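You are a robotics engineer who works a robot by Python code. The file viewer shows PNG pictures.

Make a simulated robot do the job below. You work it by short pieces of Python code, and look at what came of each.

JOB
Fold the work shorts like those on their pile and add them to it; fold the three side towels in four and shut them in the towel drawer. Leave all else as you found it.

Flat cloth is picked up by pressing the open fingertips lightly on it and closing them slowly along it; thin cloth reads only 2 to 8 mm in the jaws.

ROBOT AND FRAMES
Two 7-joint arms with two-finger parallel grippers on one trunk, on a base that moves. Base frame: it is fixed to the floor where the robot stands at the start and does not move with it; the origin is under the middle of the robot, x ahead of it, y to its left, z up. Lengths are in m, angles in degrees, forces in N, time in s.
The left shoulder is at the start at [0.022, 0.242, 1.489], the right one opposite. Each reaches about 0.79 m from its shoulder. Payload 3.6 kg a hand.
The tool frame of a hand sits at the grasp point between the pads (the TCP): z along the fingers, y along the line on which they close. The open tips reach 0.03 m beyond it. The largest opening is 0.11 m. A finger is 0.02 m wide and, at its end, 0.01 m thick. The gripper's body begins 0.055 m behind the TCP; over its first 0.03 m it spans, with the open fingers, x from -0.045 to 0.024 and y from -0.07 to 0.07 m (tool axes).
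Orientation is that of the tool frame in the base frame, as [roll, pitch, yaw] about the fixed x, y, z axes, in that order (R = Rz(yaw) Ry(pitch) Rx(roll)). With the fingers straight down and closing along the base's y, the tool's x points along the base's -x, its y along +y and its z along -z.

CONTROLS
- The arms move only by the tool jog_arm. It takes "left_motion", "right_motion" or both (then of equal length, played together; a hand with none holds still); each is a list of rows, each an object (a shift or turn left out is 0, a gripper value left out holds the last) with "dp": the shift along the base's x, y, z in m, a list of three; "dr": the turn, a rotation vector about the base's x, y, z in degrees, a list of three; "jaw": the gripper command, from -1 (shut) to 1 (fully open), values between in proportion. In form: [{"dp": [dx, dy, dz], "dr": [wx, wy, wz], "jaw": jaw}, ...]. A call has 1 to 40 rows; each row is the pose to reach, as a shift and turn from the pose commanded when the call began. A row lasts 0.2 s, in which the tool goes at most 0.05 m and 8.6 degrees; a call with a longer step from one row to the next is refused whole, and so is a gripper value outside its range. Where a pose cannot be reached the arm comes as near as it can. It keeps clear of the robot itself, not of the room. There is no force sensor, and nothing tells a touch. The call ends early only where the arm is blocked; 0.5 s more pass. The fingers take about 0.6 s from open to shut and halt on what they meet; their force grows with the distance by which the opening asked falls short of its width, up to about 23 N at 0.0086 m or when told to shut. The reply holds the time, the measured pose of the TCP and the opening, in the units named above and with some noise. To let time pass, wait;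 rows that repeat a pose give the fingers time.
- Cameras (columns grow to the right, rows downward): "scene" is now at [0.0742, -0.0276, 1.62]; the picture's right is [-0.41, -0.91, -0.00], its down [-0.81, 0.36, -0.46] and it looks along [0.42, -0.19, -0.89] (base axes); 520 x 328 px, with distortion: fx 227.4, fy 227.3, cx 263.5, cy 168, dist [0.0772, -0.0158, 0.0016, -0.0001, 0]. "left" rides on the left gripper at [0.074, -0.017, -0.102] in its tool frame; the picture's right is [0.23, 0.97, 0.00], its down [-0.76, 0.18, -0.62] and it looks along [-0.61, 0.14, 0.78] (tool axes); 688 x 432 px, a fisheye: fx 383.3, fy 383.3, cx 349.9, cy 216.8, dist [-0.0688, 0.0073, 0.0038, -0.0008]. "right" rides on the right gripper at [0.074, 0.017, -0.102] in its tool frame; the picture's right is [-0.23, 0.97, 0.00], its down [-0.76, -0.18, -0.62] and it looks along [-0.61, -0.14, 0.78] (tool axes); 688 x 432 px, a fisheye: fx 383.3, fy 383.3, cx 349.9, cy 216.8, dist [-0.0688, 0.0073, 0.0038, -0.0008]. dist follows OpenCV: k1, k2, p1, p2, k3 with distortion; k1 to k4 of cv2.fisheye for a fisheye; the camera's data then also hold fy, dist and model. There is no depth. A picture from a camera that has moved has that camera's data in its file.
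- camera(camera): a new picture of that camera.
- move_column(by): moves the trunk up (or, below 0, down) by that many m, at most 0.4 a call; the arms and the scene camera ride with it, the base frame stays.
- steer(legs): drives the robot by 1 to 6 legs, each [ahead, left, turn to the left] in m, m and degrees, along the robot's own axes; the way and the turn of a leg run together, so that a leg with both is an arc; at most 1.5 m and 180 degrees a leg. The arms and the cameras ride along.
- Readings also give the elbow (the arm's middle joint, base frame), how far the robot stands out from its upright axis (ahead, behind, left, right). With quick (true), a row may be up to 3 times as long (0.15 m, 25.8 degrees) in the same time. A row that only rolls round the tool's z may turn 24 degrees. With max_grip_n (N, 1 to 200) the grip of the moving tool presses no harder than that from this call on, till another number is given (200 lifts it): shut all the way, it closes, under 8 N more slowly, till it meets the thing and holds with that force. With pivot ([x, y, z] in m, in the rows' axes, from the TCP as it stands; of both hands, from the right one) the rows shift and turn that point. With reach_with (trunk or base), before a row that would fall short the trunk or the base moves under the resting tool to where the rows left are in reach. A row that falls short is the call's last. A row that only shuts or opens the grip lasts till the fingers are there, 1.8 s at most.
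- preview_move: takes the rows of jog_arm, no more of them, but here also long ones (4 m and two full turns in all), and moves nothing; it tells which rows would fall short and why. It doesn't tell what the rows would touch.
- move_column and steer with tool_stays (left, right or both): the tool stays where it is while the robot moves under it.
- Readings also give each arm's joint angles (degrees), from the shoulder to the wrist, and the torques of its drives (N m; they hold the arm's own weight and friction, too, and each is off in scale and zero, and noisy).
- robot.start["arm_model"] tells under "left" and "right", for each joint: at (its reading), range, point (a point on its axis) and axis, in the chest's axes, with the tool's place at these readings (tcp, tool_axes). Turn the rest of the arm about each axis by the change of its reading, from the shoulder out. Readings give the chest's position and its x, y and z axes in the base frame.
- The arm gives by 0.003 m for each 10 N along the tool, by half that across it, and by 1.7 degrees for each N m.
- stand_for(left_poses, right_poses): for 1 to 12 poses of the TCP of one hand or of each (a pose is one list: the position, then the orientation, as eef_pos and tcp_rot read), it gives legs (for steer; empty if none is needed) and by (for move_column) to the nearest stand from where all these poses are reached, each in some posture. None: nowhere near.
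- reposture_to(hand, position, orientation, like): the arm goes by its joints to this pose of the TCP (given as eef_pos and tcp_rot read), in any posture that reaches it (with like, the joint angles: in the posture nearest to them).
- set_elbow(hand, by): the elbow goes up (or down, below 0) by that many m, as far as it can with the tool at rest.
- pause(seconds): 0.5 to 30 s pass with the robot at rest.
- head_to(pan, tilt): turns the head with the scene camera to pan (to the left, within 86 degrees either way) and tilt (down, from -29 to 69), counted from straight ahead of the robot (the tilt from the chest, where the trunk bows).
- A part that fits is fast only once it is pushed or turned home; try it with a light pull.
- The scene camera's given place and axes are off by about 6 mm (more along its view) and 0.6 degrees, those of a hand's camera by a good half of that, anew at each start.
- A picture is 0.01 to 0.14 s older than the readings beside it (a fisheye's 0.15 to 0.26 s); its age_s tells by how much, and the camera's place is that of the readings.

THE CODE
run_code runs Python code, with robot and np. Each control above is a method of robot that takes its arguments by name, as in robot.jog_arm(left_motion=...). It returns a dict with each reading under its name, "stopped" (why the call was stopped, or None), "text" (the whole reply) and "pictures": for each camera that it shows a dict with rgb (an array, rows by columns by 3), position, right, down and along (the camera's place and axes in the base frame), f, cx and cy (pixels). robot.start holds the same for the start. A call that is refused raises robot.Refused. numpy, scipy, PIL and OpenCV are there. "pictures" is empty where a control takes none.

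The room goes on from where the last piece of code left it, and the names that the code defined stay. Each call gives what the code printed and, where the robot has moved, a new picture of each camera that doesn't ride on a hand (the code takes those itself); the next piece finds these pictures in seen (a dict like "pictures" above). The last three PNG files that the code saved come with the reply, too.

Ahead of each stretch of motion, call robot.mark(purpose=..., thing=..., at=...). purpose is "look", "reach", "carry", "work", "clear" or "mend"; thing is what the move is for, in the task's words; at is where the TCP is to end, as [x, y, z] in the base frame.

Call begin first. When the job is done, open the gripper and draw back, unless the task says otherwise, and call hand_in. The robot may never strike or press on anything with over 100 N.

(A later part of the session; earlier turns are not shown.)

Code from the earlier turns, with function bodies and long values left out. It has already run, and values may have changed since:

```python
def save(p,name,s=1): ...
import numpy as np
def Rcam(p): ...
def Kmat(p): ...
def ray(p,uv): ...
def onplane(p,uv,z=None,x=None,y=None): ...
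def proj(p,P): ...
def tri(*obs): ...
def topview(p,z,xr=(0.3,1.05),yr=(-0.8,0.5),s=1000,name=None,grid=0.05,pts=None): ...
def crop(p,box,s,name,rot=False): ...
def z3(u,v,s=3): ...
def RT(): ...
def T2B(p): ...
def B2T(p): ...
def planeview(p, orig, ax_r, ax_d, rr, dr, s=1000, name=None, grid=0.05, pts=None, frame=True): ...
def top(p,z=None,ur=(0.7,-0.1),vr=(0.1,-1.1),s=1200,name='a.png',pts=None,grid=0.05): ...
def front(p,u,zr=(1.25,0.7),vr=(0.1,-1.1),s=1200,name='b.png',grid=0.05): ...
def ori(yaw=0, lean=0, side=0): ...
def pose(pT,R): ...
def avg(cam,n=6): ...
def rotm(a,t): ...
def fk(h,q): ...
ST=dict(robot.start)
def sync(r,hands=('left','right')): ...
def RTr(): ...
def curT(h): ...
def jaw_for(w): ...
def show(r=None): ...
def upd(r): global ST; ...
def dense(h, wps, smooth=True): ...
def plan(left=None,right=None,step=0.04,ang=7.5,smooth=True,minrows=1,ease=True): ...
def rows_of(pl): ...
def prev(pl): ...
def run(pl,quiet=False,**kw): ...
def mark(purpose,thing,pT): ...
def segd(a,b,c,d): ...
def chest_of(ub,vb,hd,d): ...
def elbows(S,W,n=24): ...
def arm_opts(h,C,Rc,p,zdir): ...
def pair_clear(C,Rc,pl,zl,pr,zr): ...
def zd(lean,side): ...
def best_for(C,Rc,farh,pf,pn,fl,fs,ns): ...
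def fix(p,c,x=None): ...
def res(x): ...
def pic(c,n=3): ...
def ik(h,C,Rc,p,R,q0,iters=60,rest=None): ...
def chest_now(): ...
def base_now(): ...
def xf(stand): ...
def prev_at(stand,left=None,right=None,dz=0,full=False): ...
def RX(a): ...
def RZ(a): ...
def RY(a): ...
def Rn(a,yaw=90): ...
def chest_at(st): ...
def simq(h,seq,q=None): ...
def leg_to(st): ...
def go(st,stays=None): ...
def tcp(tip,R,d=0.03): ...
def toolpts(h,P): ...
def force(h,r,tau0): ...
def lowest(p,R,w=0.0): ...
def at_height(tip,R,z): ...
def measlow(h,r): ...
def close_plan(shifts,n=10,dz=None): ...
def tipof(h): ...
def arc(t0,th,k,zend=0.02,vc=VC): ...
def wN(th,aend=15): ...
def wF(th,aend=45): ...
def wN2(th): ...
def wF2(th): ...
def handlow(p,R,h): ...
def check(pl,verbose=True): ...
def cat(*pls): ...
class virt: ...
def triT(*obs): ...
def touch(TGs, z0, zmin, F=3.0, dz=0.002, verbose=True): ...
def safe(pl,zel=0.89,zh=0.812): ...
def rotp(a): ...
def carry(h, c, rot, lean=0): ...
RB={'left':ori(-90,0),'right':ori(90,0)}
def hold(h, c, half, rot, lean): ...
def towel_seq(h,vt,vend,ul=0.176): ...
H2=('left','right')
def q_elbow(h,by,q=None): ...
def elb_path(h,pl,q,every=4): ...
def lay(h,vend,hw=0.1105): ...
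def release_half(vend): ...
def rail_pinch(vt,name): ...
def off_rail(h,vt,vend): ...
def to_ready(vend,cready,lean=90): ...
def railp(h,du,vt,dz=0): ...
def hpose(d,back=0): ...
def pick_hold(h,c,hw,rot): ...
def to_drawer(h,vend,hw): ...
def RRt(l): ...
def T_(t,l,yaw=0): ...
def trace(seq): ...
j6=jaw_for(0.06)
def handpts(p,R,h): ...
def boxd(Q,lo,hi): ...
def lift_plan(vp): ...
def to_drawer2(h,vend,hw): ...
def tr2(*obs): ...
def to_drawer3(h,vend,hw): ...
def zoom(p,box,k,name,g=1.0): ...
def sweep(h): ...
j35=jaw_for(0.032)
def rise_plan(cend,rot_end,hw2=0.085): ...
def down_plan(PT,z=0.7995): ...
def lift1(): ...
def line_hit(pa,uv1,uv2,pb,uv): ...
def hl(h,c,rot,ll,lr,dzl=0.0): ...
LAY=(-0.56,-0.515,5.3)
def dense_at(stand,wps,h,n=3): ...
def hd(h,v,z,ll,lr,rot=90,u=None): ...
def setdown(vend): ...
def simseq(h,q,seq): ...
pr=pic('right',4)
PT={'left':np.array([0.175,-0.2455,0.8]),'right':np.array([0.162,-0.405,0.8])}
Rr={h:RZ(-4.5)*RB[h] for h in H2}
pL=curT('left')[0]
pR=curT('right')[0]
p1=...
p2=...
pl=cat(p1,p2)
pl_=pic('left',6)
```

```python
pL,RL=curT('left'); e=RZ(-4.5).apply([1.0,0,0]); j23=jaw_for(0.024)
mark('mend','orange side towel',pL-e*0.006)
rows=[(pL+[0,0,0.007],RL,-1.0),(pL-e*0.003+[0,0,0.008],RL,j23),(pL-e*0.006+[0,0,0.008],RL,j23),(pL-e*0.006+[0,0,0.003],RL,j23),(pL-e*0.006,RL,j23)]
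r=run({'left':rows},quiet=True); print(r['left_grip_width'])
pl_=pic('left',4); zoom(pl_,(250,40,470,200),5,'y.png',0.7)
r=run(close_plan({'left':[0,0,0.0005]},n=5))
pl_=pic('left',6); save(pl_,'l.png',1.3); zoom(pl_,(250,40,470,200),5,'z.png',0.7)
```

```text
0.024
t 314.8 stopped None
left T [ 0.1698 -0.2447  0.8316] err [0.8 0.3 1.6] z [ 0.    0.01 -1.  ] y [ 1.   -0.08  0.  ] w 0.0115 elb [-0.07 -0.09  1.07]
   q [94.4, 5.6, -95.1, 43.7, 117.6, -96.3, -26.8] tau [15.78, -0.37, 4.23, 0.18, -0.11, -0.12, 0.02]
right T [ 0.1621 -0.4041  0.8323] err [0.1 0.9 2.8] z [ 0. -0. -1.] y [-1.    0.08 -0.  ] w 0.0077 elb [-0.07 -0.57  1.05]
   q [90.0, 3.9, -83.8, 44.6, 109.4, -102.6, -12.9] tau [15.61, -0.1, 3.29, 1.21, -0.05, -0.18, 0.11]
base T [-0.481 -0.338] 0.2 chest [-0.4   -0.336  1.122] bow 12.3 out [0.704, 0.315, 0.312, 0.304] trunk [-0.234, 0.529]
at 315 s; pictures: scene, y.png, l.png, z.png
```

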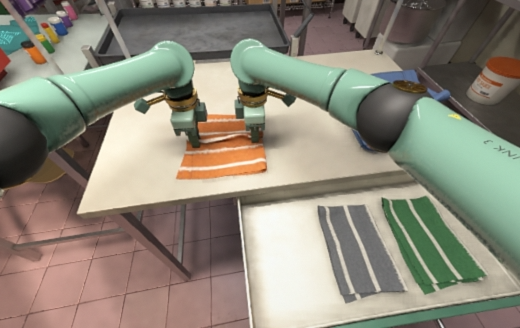

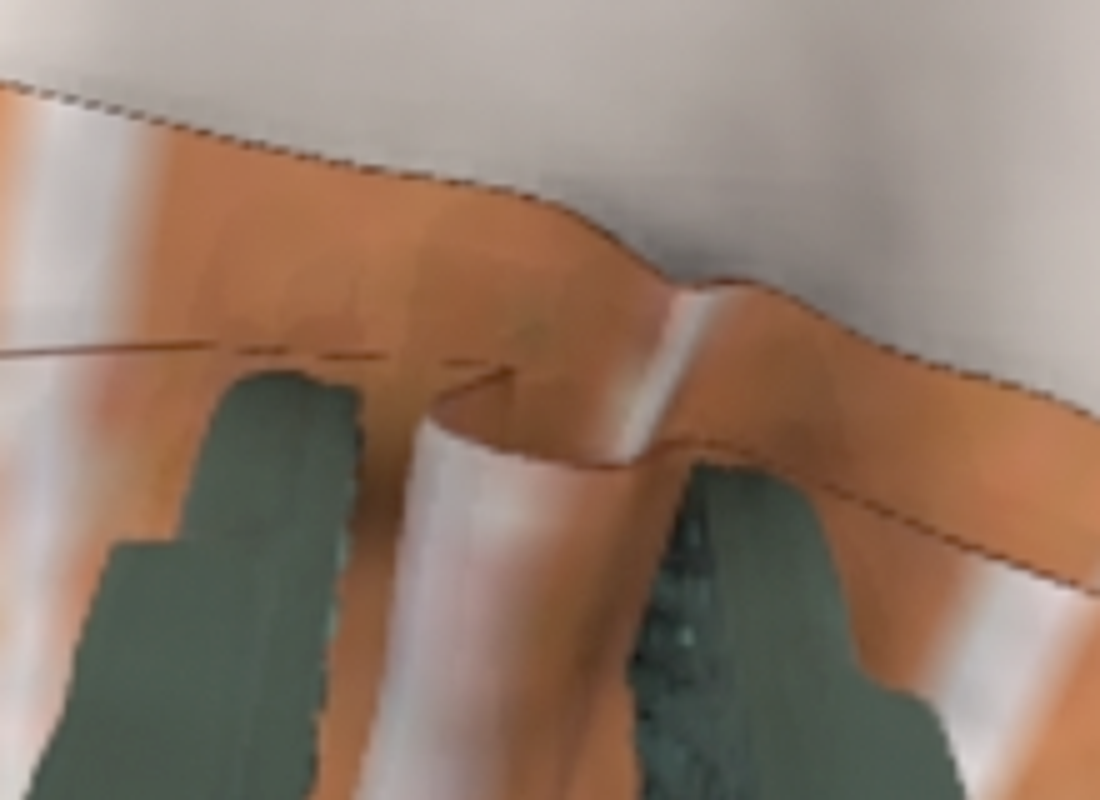

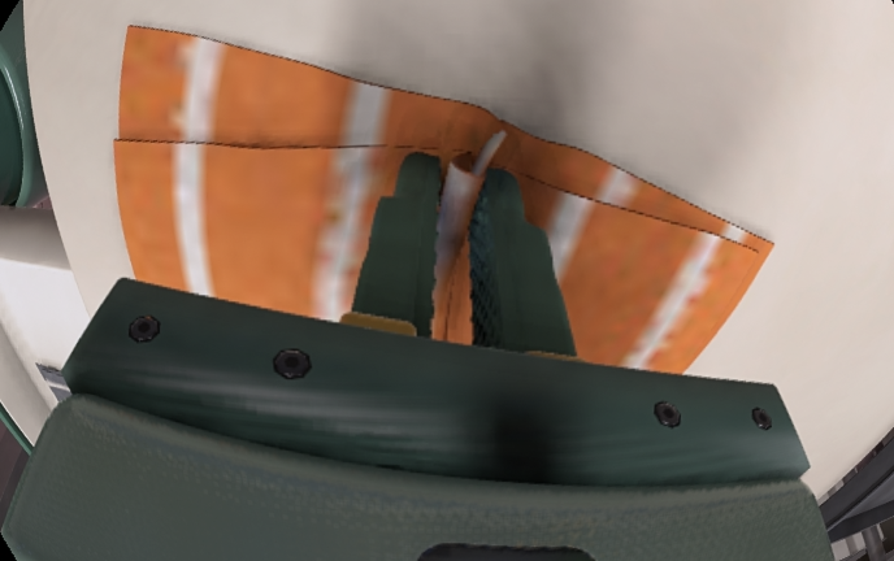

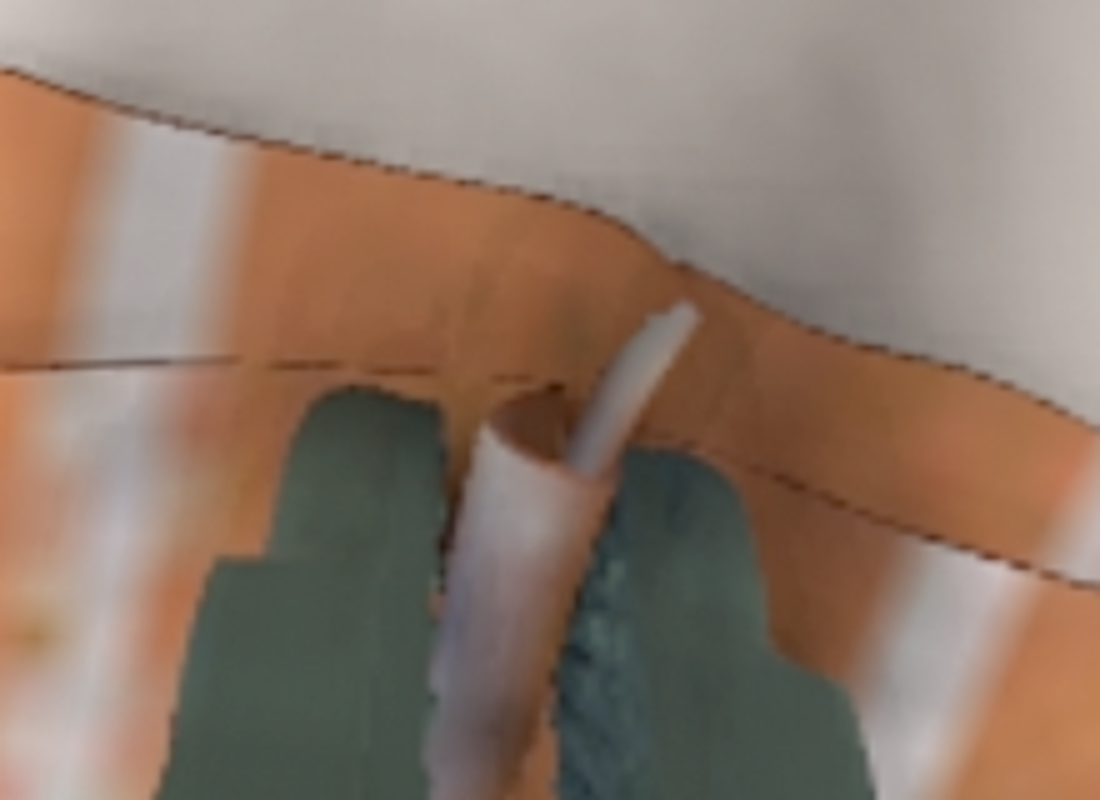

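```python
pL,RL=curT('left'); pL=pL-[0,0,0.0005]
mark('mend','orange side towel',pL)
rows=[(pL+[0,0,0.00005*(i%2)],RL,jaw_for(w)) for i,w in enumerate((0.018,0.027,0.036,0.045,0.054,0.063))]
r=run({'left':rows})
pl_=pic('left',6); save(pl_,'l.png',1.3); zoom(pl_,(230,30,490,220),4,'z.png',0.7)
top(pl_,z=0.803,ur=(0.33,0.0),vr=(-0.17,-0.40),s=2400,name='t.png')
```

```text
t 317.0 stopped None
left T [ 0.1696 -0.2447  0.8316] err [0.6 0.4 2. ] z [ 0.01  0.   -1.  ] y [ 1.   -0.08  0.01] w 0.0626 elb [-0.07 -0.09  1.07]
   q [94.3, 5.7, -94.8, 43.8, 117.5, -96.2, -27.0] tau [14.78, -0.32, 3.83, 0.16, -0.13, -0.14, -0.04]
right T [ 0.1621 -0.4041  0.8324] err [0.1 0.9 2.9] z [ 0. -0. -1.] y [-1.    0.08 -0.  ] w 0.0077 elb [-0.07 -0.57  1.05]
   q [90.0, 3.9, -83.8, 44.6, 109.4, -102.6, -12.9] tau [15.12, -0.24, 3.08, 0.6, -0.15, -0.08, 0.0]
base T [-0.481 -0.338] 0.2 chest [-0.4   -0.336  1.122] bow 12.3 out [0.704, 0.315, 0.313, 0.304] trunk [-0.234, 0.529]
at 317 s; pictures: scene, l.png, z.png, t.png
```

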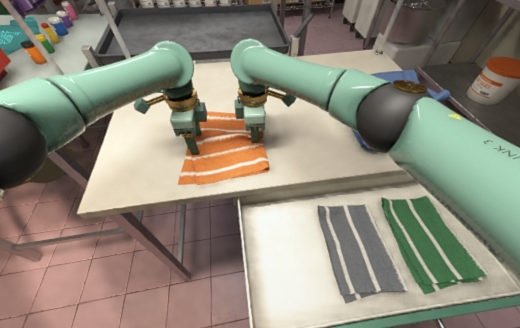

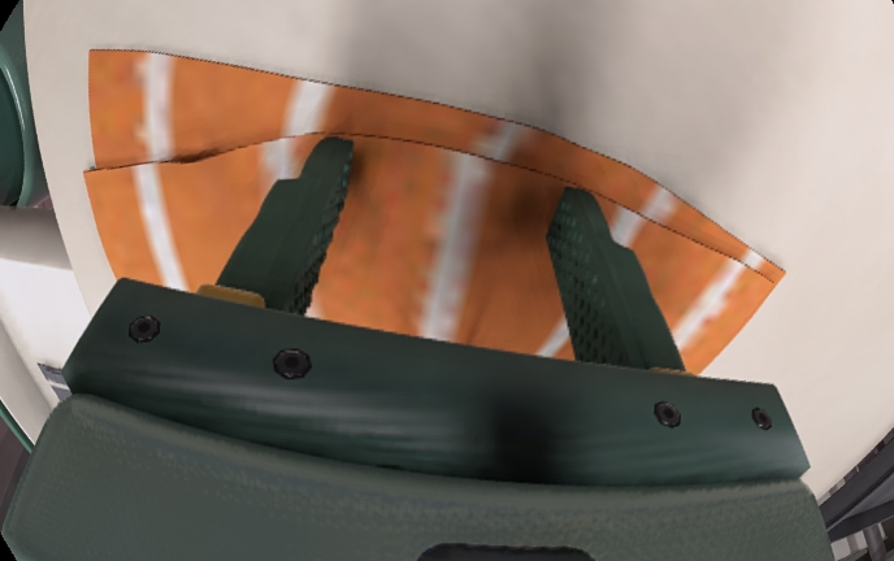

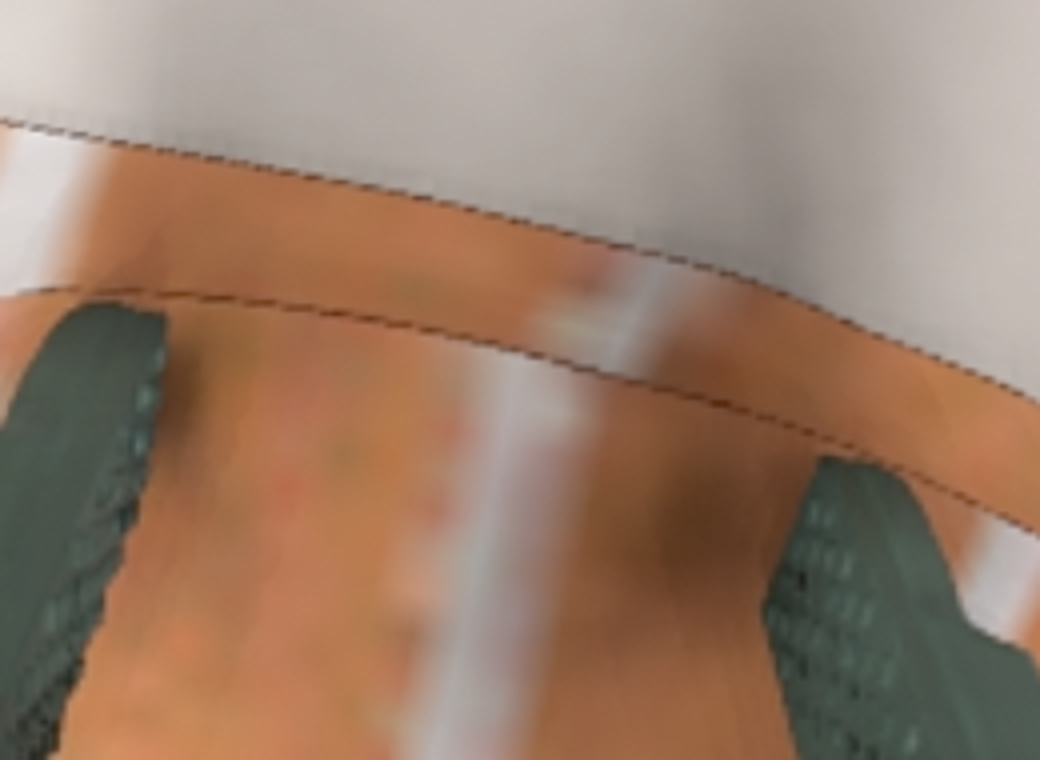

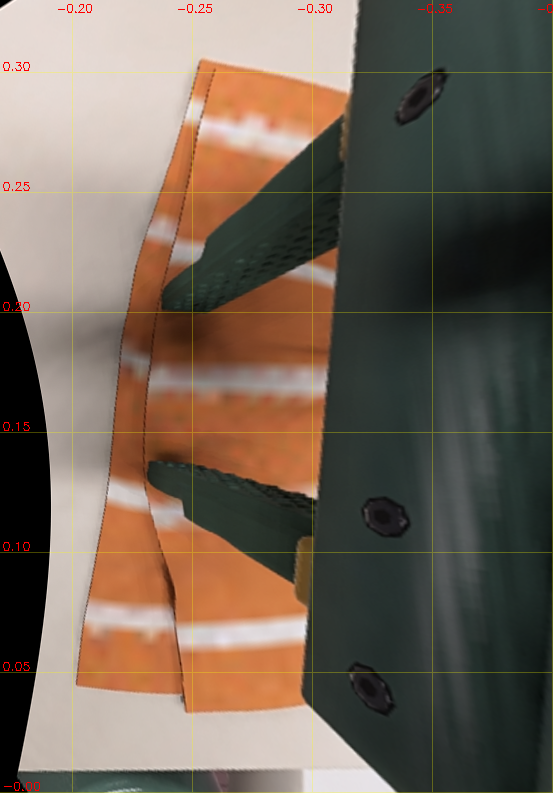

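```python
mark('work','orange side towel',curT('left')[0])
r=run(close_plan({'left':[0,0,0.0004]},n=10))
pl_=pic('left',6); save(pl_,'l.png',1.3); zoom(pl_,(250,40,470,200),5,'z.png',0.7)
top(pl_,z=0.803,ur=(0.33,0.0),vr=(-0.17,-0.40),s=2400,name='t.png')
```

```text
t 320.3 stopped None
left T [ 0.1697 -0.2448  0.8317] err [0.7 0.2 1.8] z [ 0.    0.01 -1.  ] y [ 1.   -0.07  0.  ] w 0.0036 elb [-0.07 -0.09  1.07]
   q [94.3, 5.5, -94.9, 43.7, 117.4, -96.5, -26.4] tau [14.62, 0.28, 3.5, 0.64, 0.09, -0.2, 0.05]
right T [ 0.1621 -0.4041  0.8324] err [0.1 0.9 2.9] z [ 0. -0. -1.] y [-1.    0.08 -0.  ] w 0.0077 elb [-0.07 -0.57  1.05]
   q [90.0, 3.9, -83.8, 44.6, 109.4, -102.6, -12.9] tau [15.19, -0.38, 3.37, 0.93, -0.08, -0.13, 0.04]
base T [-0.481 -0.338] 0.2 chest [-0.4   -0.336  1.122] bow 12.3 out [0.704, 0.315, 0.312, 0.304] trunk [-0.234, 0.529]
at 320 s; pictures: scene, l.png, z.png, t.png
```

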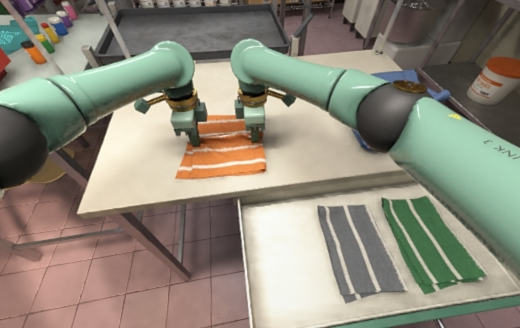

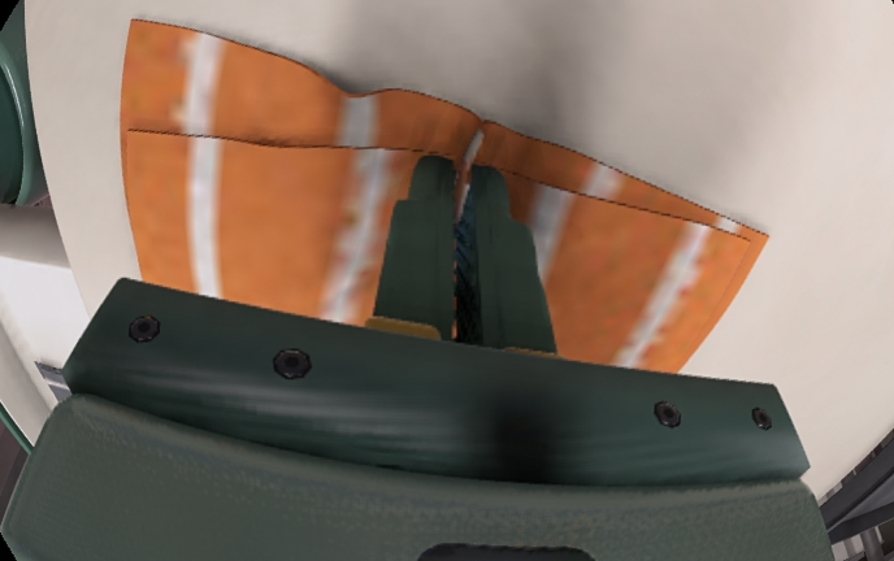

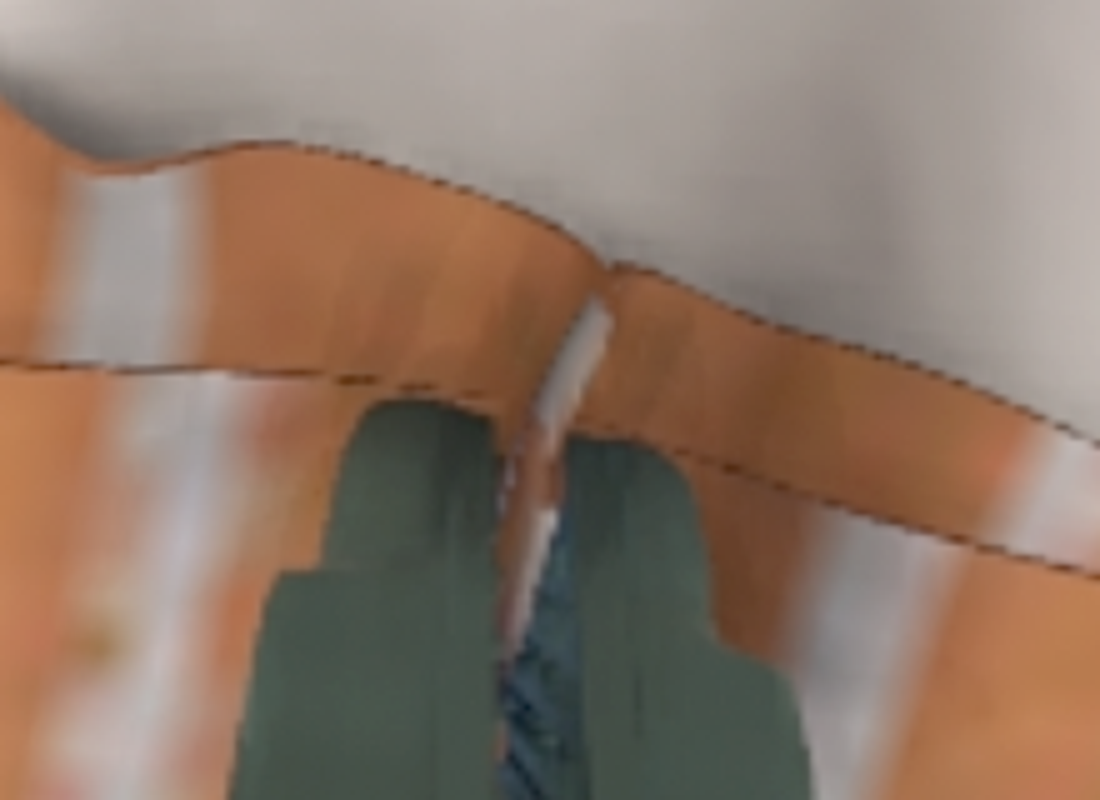

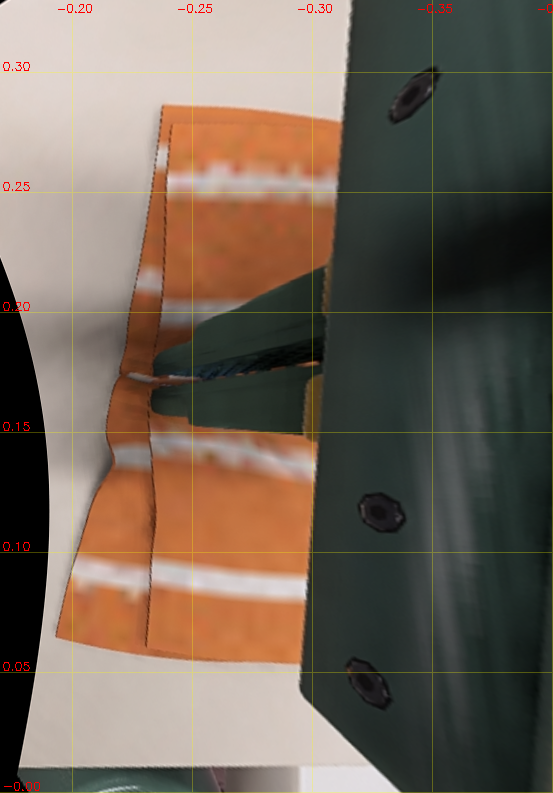

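```python
mark('carry','orange side towel',curT('right')[0]+[-0.005,0,0.055])
def lift1():
    return {h:[(curT(h)[0]+[du,0,dz],curT(h)[1],-1.0) for du,dz in((0,0.004),(0,0.010),(0,0.022),(-0.002,0.038),(-0.005,0.055))] for h in H2}
r=run(lift1())
pl_=pic('left',6); ps=pic('scene',6)
zoom(pl_,(80,0,620,300),2,'l.png',0.8); save(pic('right'),'r.png',1.3)
zoom(ps,(160,90,290,200),7,'s.png',0.8)
```

```text
t 321.7 stopped None
left T [ 0.1652 -0.245   0.8847] err [ 1.2 -0.  -0.2] z [ 0.  0. -1.] y [ 1.   -0.07  0.  ] w 0.0036 elb [-0.07 -0.07  1.1 ]
   q [99.3, 8.5, -93.2, 50.4, 122.1, -103.2, -20.1] tau [18.58, 0.31, 5.51, -0.12, -0.23, -0.44, 0.0]
right T [ 0.158  -0.4041  0.8844] err [ 1.   0.9 -0.1] z [-0. -0. -1.] y [-1.    0.07 -0.  ] w 0.0042 elb [-0.07 -0.59  1.08]
   q [94.5, 7.0, -82.4, 51.7, 115.4, -110.1, -5.7] tau [18.98, -0.02, 5.1, 0.45, -0.24, -0.42, 0.05]
base T [-0.481 -0.338] 0.2 chest [-0.4   -0.336  1.121] bow 12.3 out [0.7, 0.315, 0.327, 0.322] trunk [-0.234, 0.529]
at 322 s; pictures: scene, l.png, r.png, s.png
```

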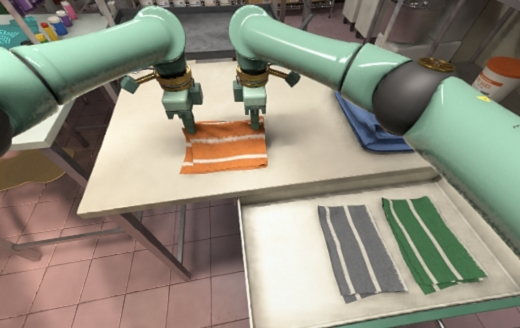

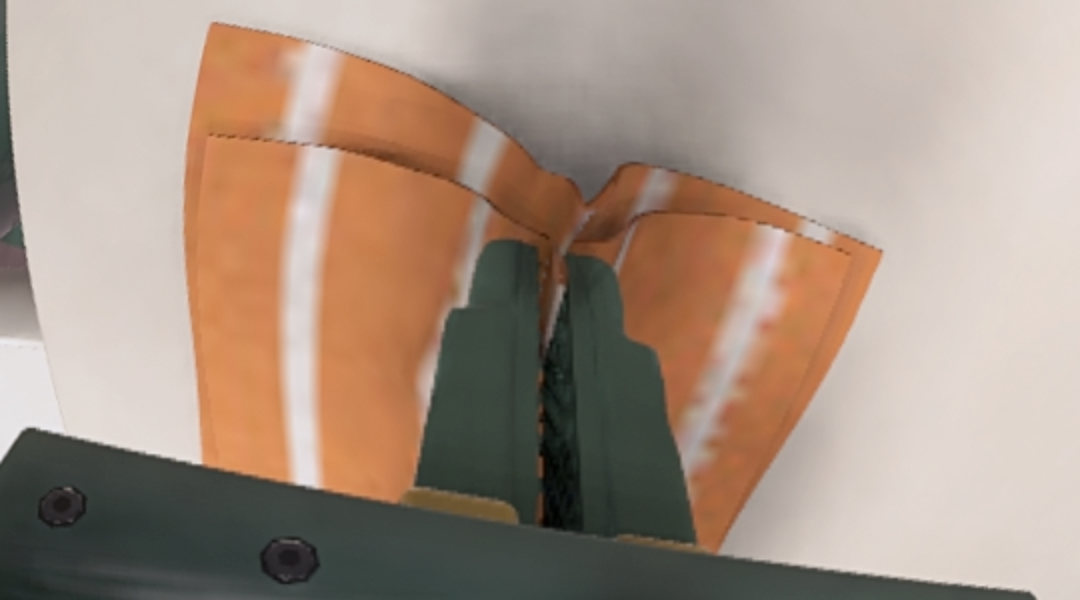

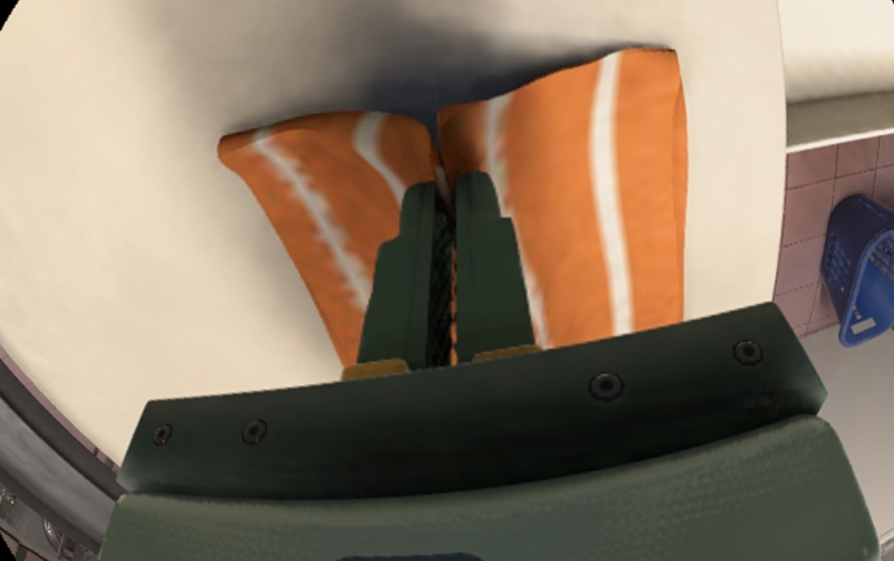

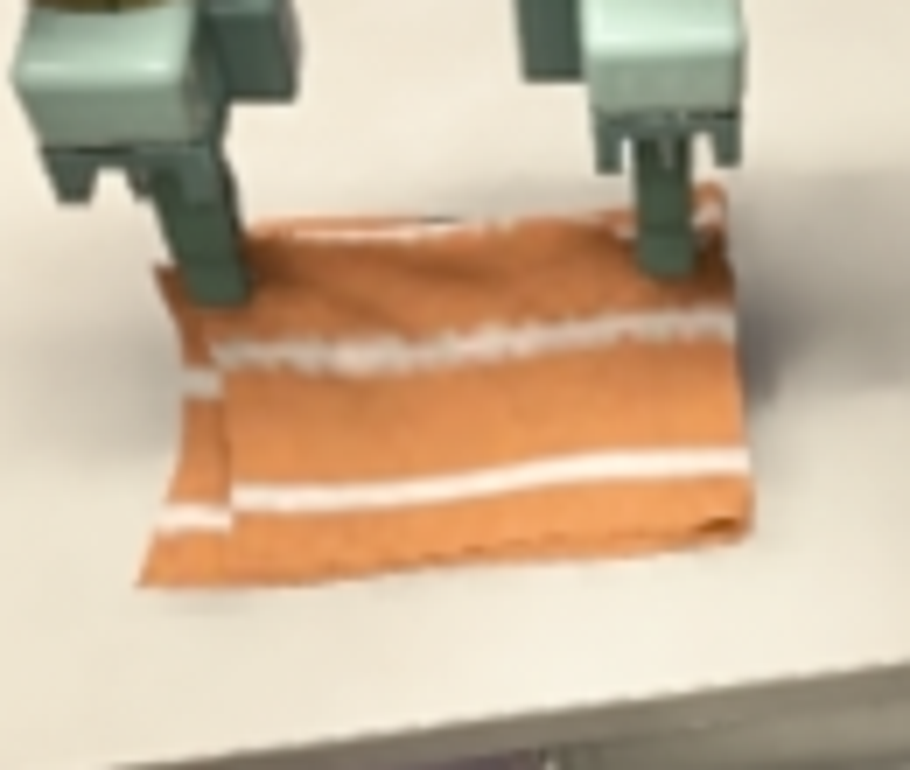

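```python
hw=0.0805; DVL=0.002; UD=-0.128
f=xf(LAY); cpre,_=f([-0.095,-0.365,0.96],RB['left']); rotpre=70+base_now()[2]-LAY[2]; print(cpre,rotpre)
vp=-0.325
pl=plan(**{h:[hl(h,[0.152,vp+0.003,0.922],0,0,0),hl(h,[0.105,vp+0.025,0.957],21,0,6),hl(h,cpre,rotpre,0,19)] for h in H2},step=0.035,ang=7)
ok=safe(pl)
if ok:
    mark('carry','orange side towel',pl['right'][-1][0])
    r=run(pl,quiet=True)
    print(r['left_grip_width'],r['right_grip_width'])
    mark('carry','orange side towel',[-0.02,-0.40,0.99])
    r=go(LAY)
    ps=pic('scene',6); save(ps,'s.png',2)
    pr=pic('right',4); pl_=pic('left',4)
    zoom(pl_,(180,0,540,260),3,'l.png',0.7); zoom(ps,(100,100,240,260),6,'z.png',0.7)
```

```text
[-0.00467714 -0.22958489  0.96      ] 64.9
rows 13 | every row is in reach
left lowest elbow [-0.069 -0.073  1.108] end [-0.15  0.08  1.24] lowest hand part [ 0.091 -0.285  0.957] q end [ 132.   38. -110.  126.  136.  -91.   83.]
right lowest elbow [-0.069 -0.582  1.076] end [-0.07 -0.58  1.08] lowest hand part [ 0.229 -0.364  0.956] q end [  93.    6.  -67.   83.  111. -111.  -46.]
0.0036 0.0041
leg [-0.087 -0.173  5.1  ] stopped None
t 327.2 stopped None
left T [-0.169  -0.3365  0.9884] err [0. 0. 0.] z [-0.    0.01 -1.  ] y [0.34 0.94 0.01] w 0.0036 elb [-0.27 -0.07  1.24]
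   q [133.3, 37.9, -111.4, 125.5, 136.1, -90.4, 81.7] tau [11.62, -0.87, 6.33, -1.34, 0.24, -0.04, 0.06]
right T [-0.0213 -0.4004  0.9872] err [0. 0. 0.] z [ 0.11  0.31 -0.94] y [-0.32 -0.89 -0.33] w 0.0041 elb [-0.12 -0.72  1.08]
   q [93.7, 6.2, -68.5, 82.9, 111.1, -109.6, -46.8] tau [17.35, -0.62, 6.83, 1.51, -0.27, -0.04, 0.0]
base T [-0.555 -0.515] 5.3 chest [-0.479 -0.507  1.12 ] bow 12.4 out [0.611, 0.294, 0.483, 0.317] trunk [-0.233, 0.53]
at 329 s; pictures: scene, s.png, l.png, z.png
```

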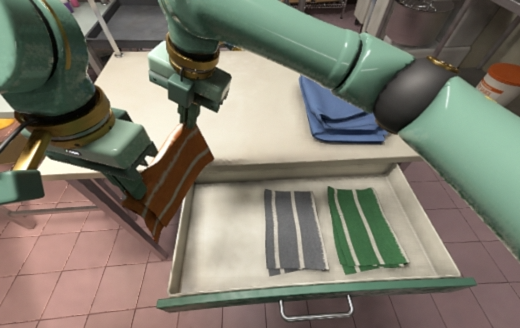

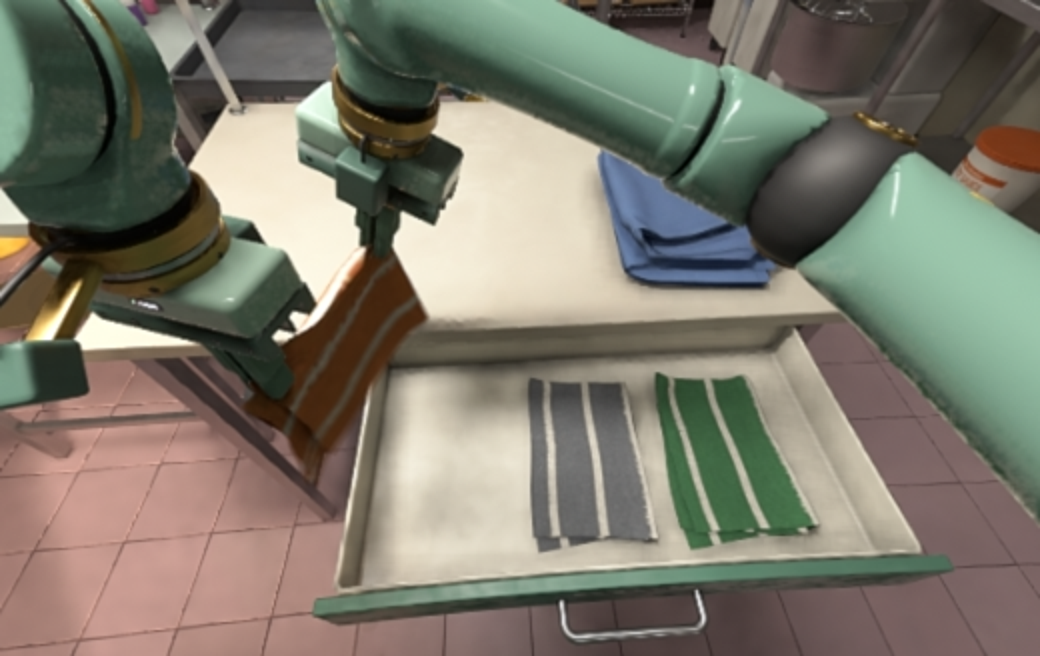

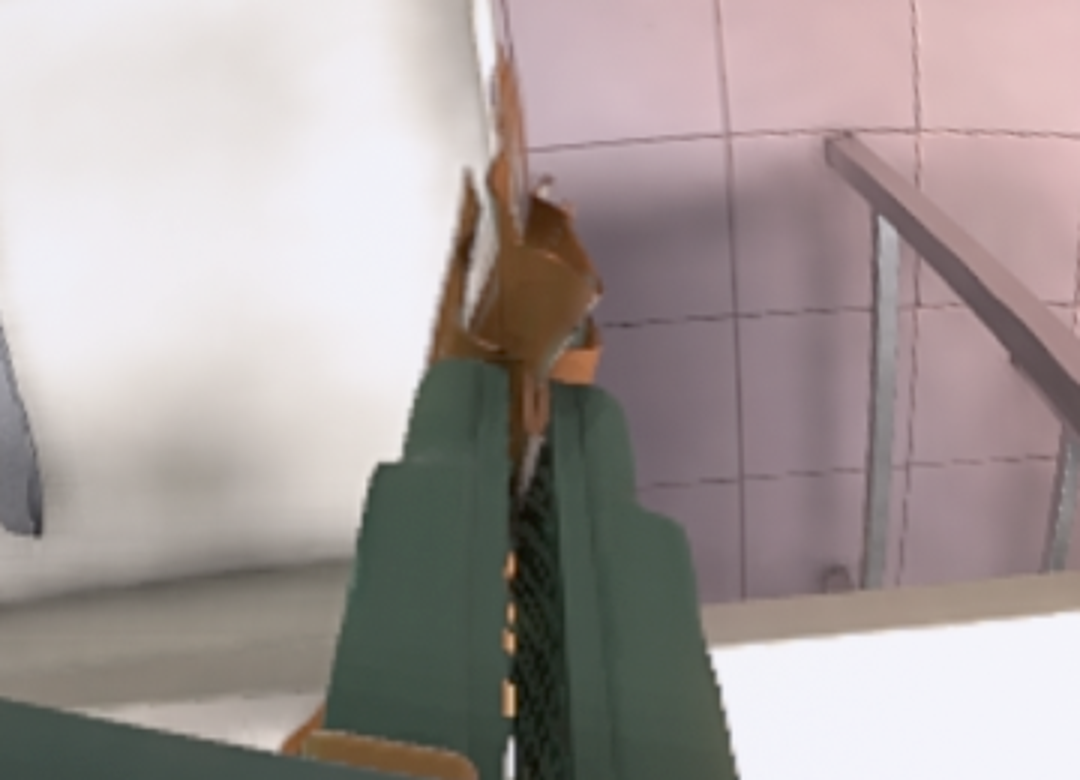

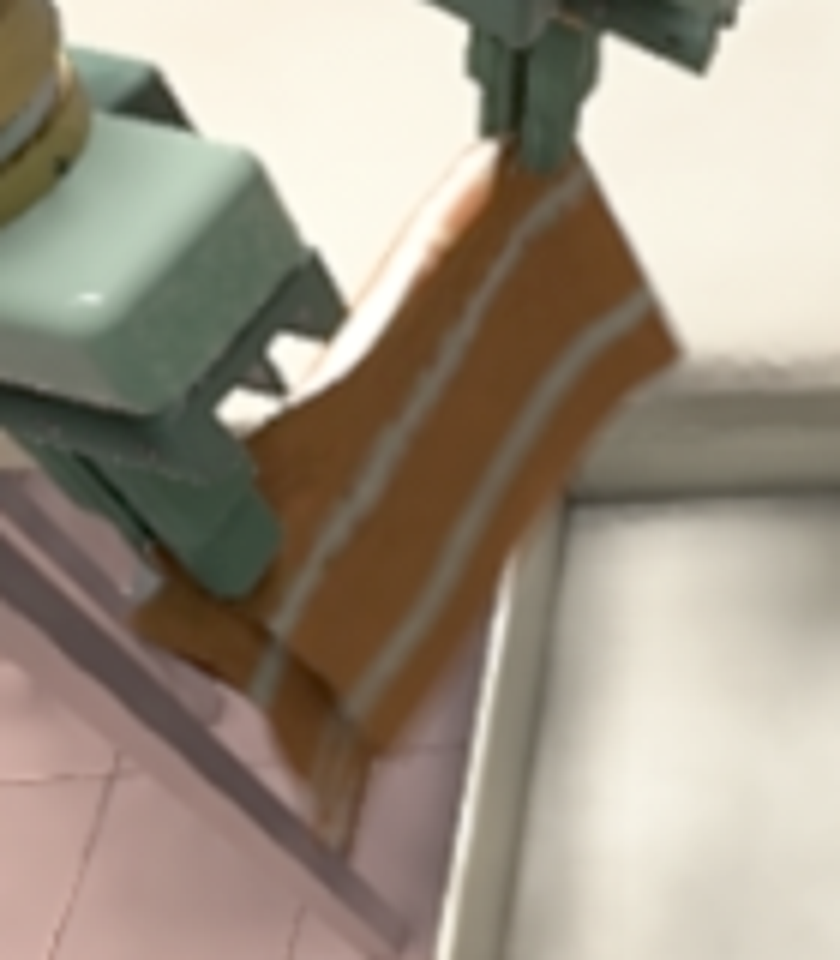

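```python
def sweep2(h): return [hd(h,-0.288,0.835,0,25),hd(h,-0.345,0.797,3,25),hd(h,-0.405,0.765,9,23),hd(h,-0.455,0.738,15,20),hd(h,-0.49,0.72,19,19)]
pl=plan(**{h:[hd(h,-0.305,0.915,0,25,87,UD+0.003)]+sweep2(h) for h in H2},step=[0.035,0.03,0.022,0.022,0.018,0.015],ang=7)
ok=safe(pl,zh=0.77,zel=0.87)
print('table',min(boxd(handpts(p,R,'right'),[0,-0.99,0.76],[0.595,0,0.80]) for p,R,j in pl['right']),'panel',min(boxd(handpts(p,R,'left'),[-0.30,-0.93,0.68],[-0.277,-0.325,0.76]) for p,R,j in pl['left']),'wall',min(boxd(handpts(p,R,h),[-0.28,-0.345,0.68],[0.02,-0.336,0.76]) for h in H2 for p,R,j in pl[h]))
if ok:
    mark('carry','orange side towel',pl['right'][-1][0])
    r=run(pl)
    pr=pic('right',6); pl_=pic('left',6)
    zoom(pr,(150,70,400,230),4,'r.png',0.6)
    zoom(pl_,(300,40,580,220),4,'l.png',0.6)
    top(pl_,z=0.703,ur=(-0.1,-0.30),vr=(-0.33,-0.56),s=4000,name='t.png',grid=0.02)
```

```text
rows 20 | every row is in reach
left lowest elbow [-0.176 -0.326  1.096] end [-0.18 -0.33  1.1 ] lowest hand part [-0.164 -0.582  0.778] q end [ 102.  -12. -126.   96.  115.  -87.  128.]
right lowest elbow [-0.191 -0.813  0.933] end [-0.19 -0.81  0.93] lowest hand part [-0.093 -0.584  0.778] q end [ 63.  22. -69.  89.  88. -90. -90.]
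table 0.023500000000000014 panel 0.047846442644828575 wall 0.027579535540599852
t 335.6 stopped None
left T [-0.2093 -0.4968  0.7479] err [-0.8  0.9 -0.5] z [ 0.    0.32 -0.95] y [0.   0.95 0.32] w 0.0036 elb [-0.17 -0.32  1.08]
   q [99.2, -10.6, -123.1, 96.6, 114.2, -91.2, 130.1] tau [12.33, -0.32, 6.45, 1.36, 0.16, -0.06, 0.05]
right T [-0.0486 -0.4992  0.7496] err [-1.1  0.5  1.2] z [ 0.    0.33 -0.94] y [-0.   -0.94 -0.33] w 0.004 elb [-0.19 -0.82  0.93]
   q [63.2, 22.3, -69.9, 89.6, 88.4, -88.9, -89.2] tau [14.68, -0.69, 6.39, 4.51, -0.04, 0.23, -0.05]
base T [-0.555 -0.515] 5.3 chest [-0.479 -0.507  1.12 ] bow 12.4 out [0.601, 0.294, 0.304, 0.407] trunk [-0.233, 0.53]
at 336 s; pictures: scene, r.png, l.png, t.png
```

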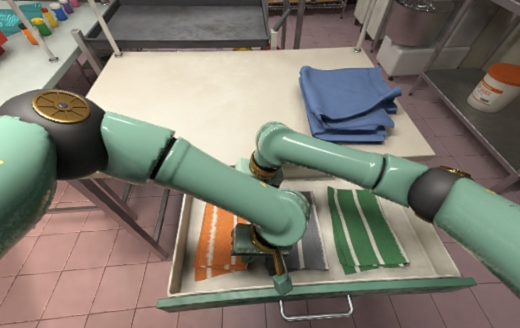

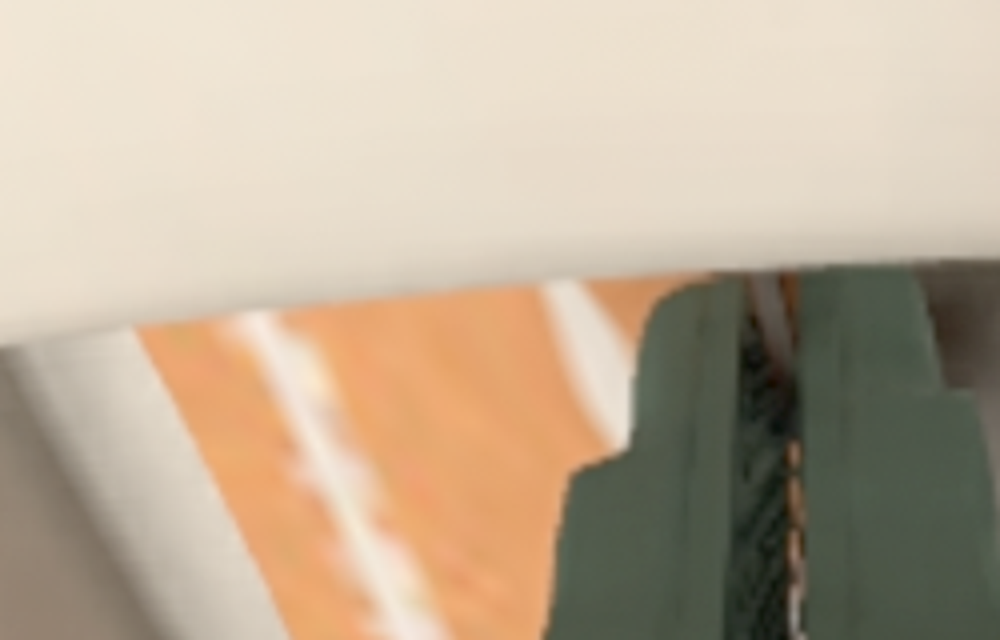

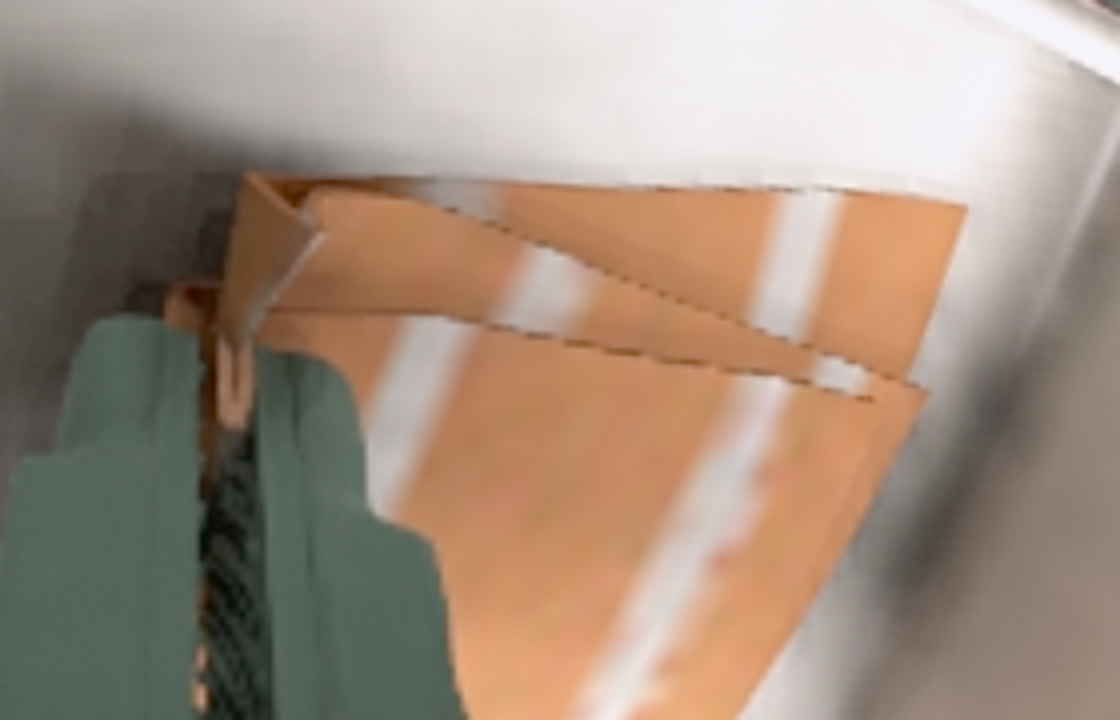

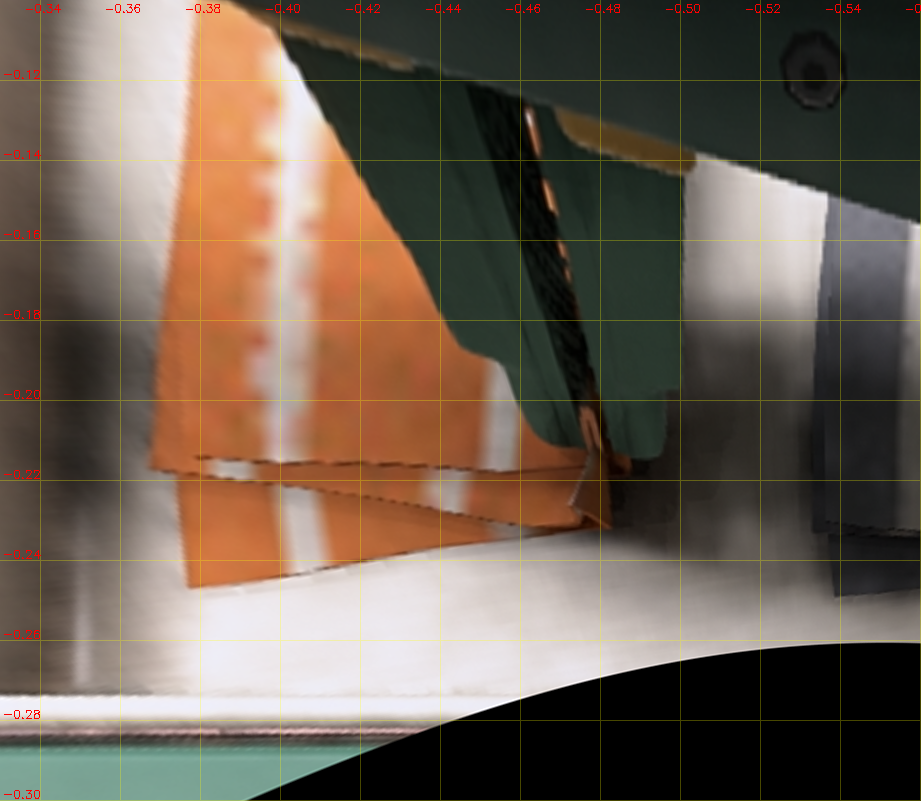

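```python
vend=-0.49
p2=plan(**{h:[hd(h,vend-0.004,0.7195,19,19)[:2]+(j35,)] for h in H2},minrows=3,ease=False)
with virt(p2): p3=plan(**{h:[hd(h,vend-0.024,0.7235,13,14)[:2]+(j35,)] for h in H2},step=0.011,ease=False)
pl=cat(p2,p3)
if safe(pl,zh=0.77,zel=0.87):
    mark('clear','orange side towel',pl['right'][-1][0]); r=run(pl)
    pr=pic('right',4); pl_=pic('left',4)
    zoom(pr,(120,50,440,250),3,'r.png',0.6)
    zoom(pl_,(280,40,600,240),3,'l.png',0.6)
```

```text
rows 5 | every row is in reach
left lowest elbow [-0.175 -0.311  1.08 ] end [-0.17 -0.31  1.08] lowest hand part [-0.164 -0.586  0.777] q end [  98.   -9. -120.   97.  111.  -88.  129.]
right lowest elbow [-0.191 -0.817  0.936] end [-0.19 -0.82  0.95] lowest hand part [-0.093 -0.588  0.777] q end [ 65.  24. -72.  90.  90. -94. -86.]
t 337.2 stopped None
left T [-0.2084 -0.5189  0.753 ] err [ 0.1 -0.2  0.3] z [ 0.    0.23 -0.97] y [-0.    0.97  0.23] w 0.0315 elb [-0.18 -0.31  1.08]
   q [98.4, -9.8, -120.4, 97.1, 110.6, -87.9, 129.2] tau [12.1, -0.58, 6.33, 1.03, 0.0, -0.14, 0.07]
right T [-0.0476 -0.5216  0.7528] err [-0.1 -0.4  0.2] z [ 0.    0.24 -0.97] y [ 0.   -0.97 -0.24] w 0.0319 elb [-0.19 -0.82  0.95]
   q [65.5, 23.8, -72.0, 91.1, 90.4, -94.3, -85.3] tau [14.66, -0.07, 6.15, 4.57, 0.07, 0.12, 0.05]
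base T [-0.555 -0.515] 5.3 chest [-0.478 -0.508  1.121] bow 12.3 out [0.6, 0.294, 0.303, 0.414] trunk [-0.233, 0.53]
at 337 s; pictures: scene, r.png, l.png
```

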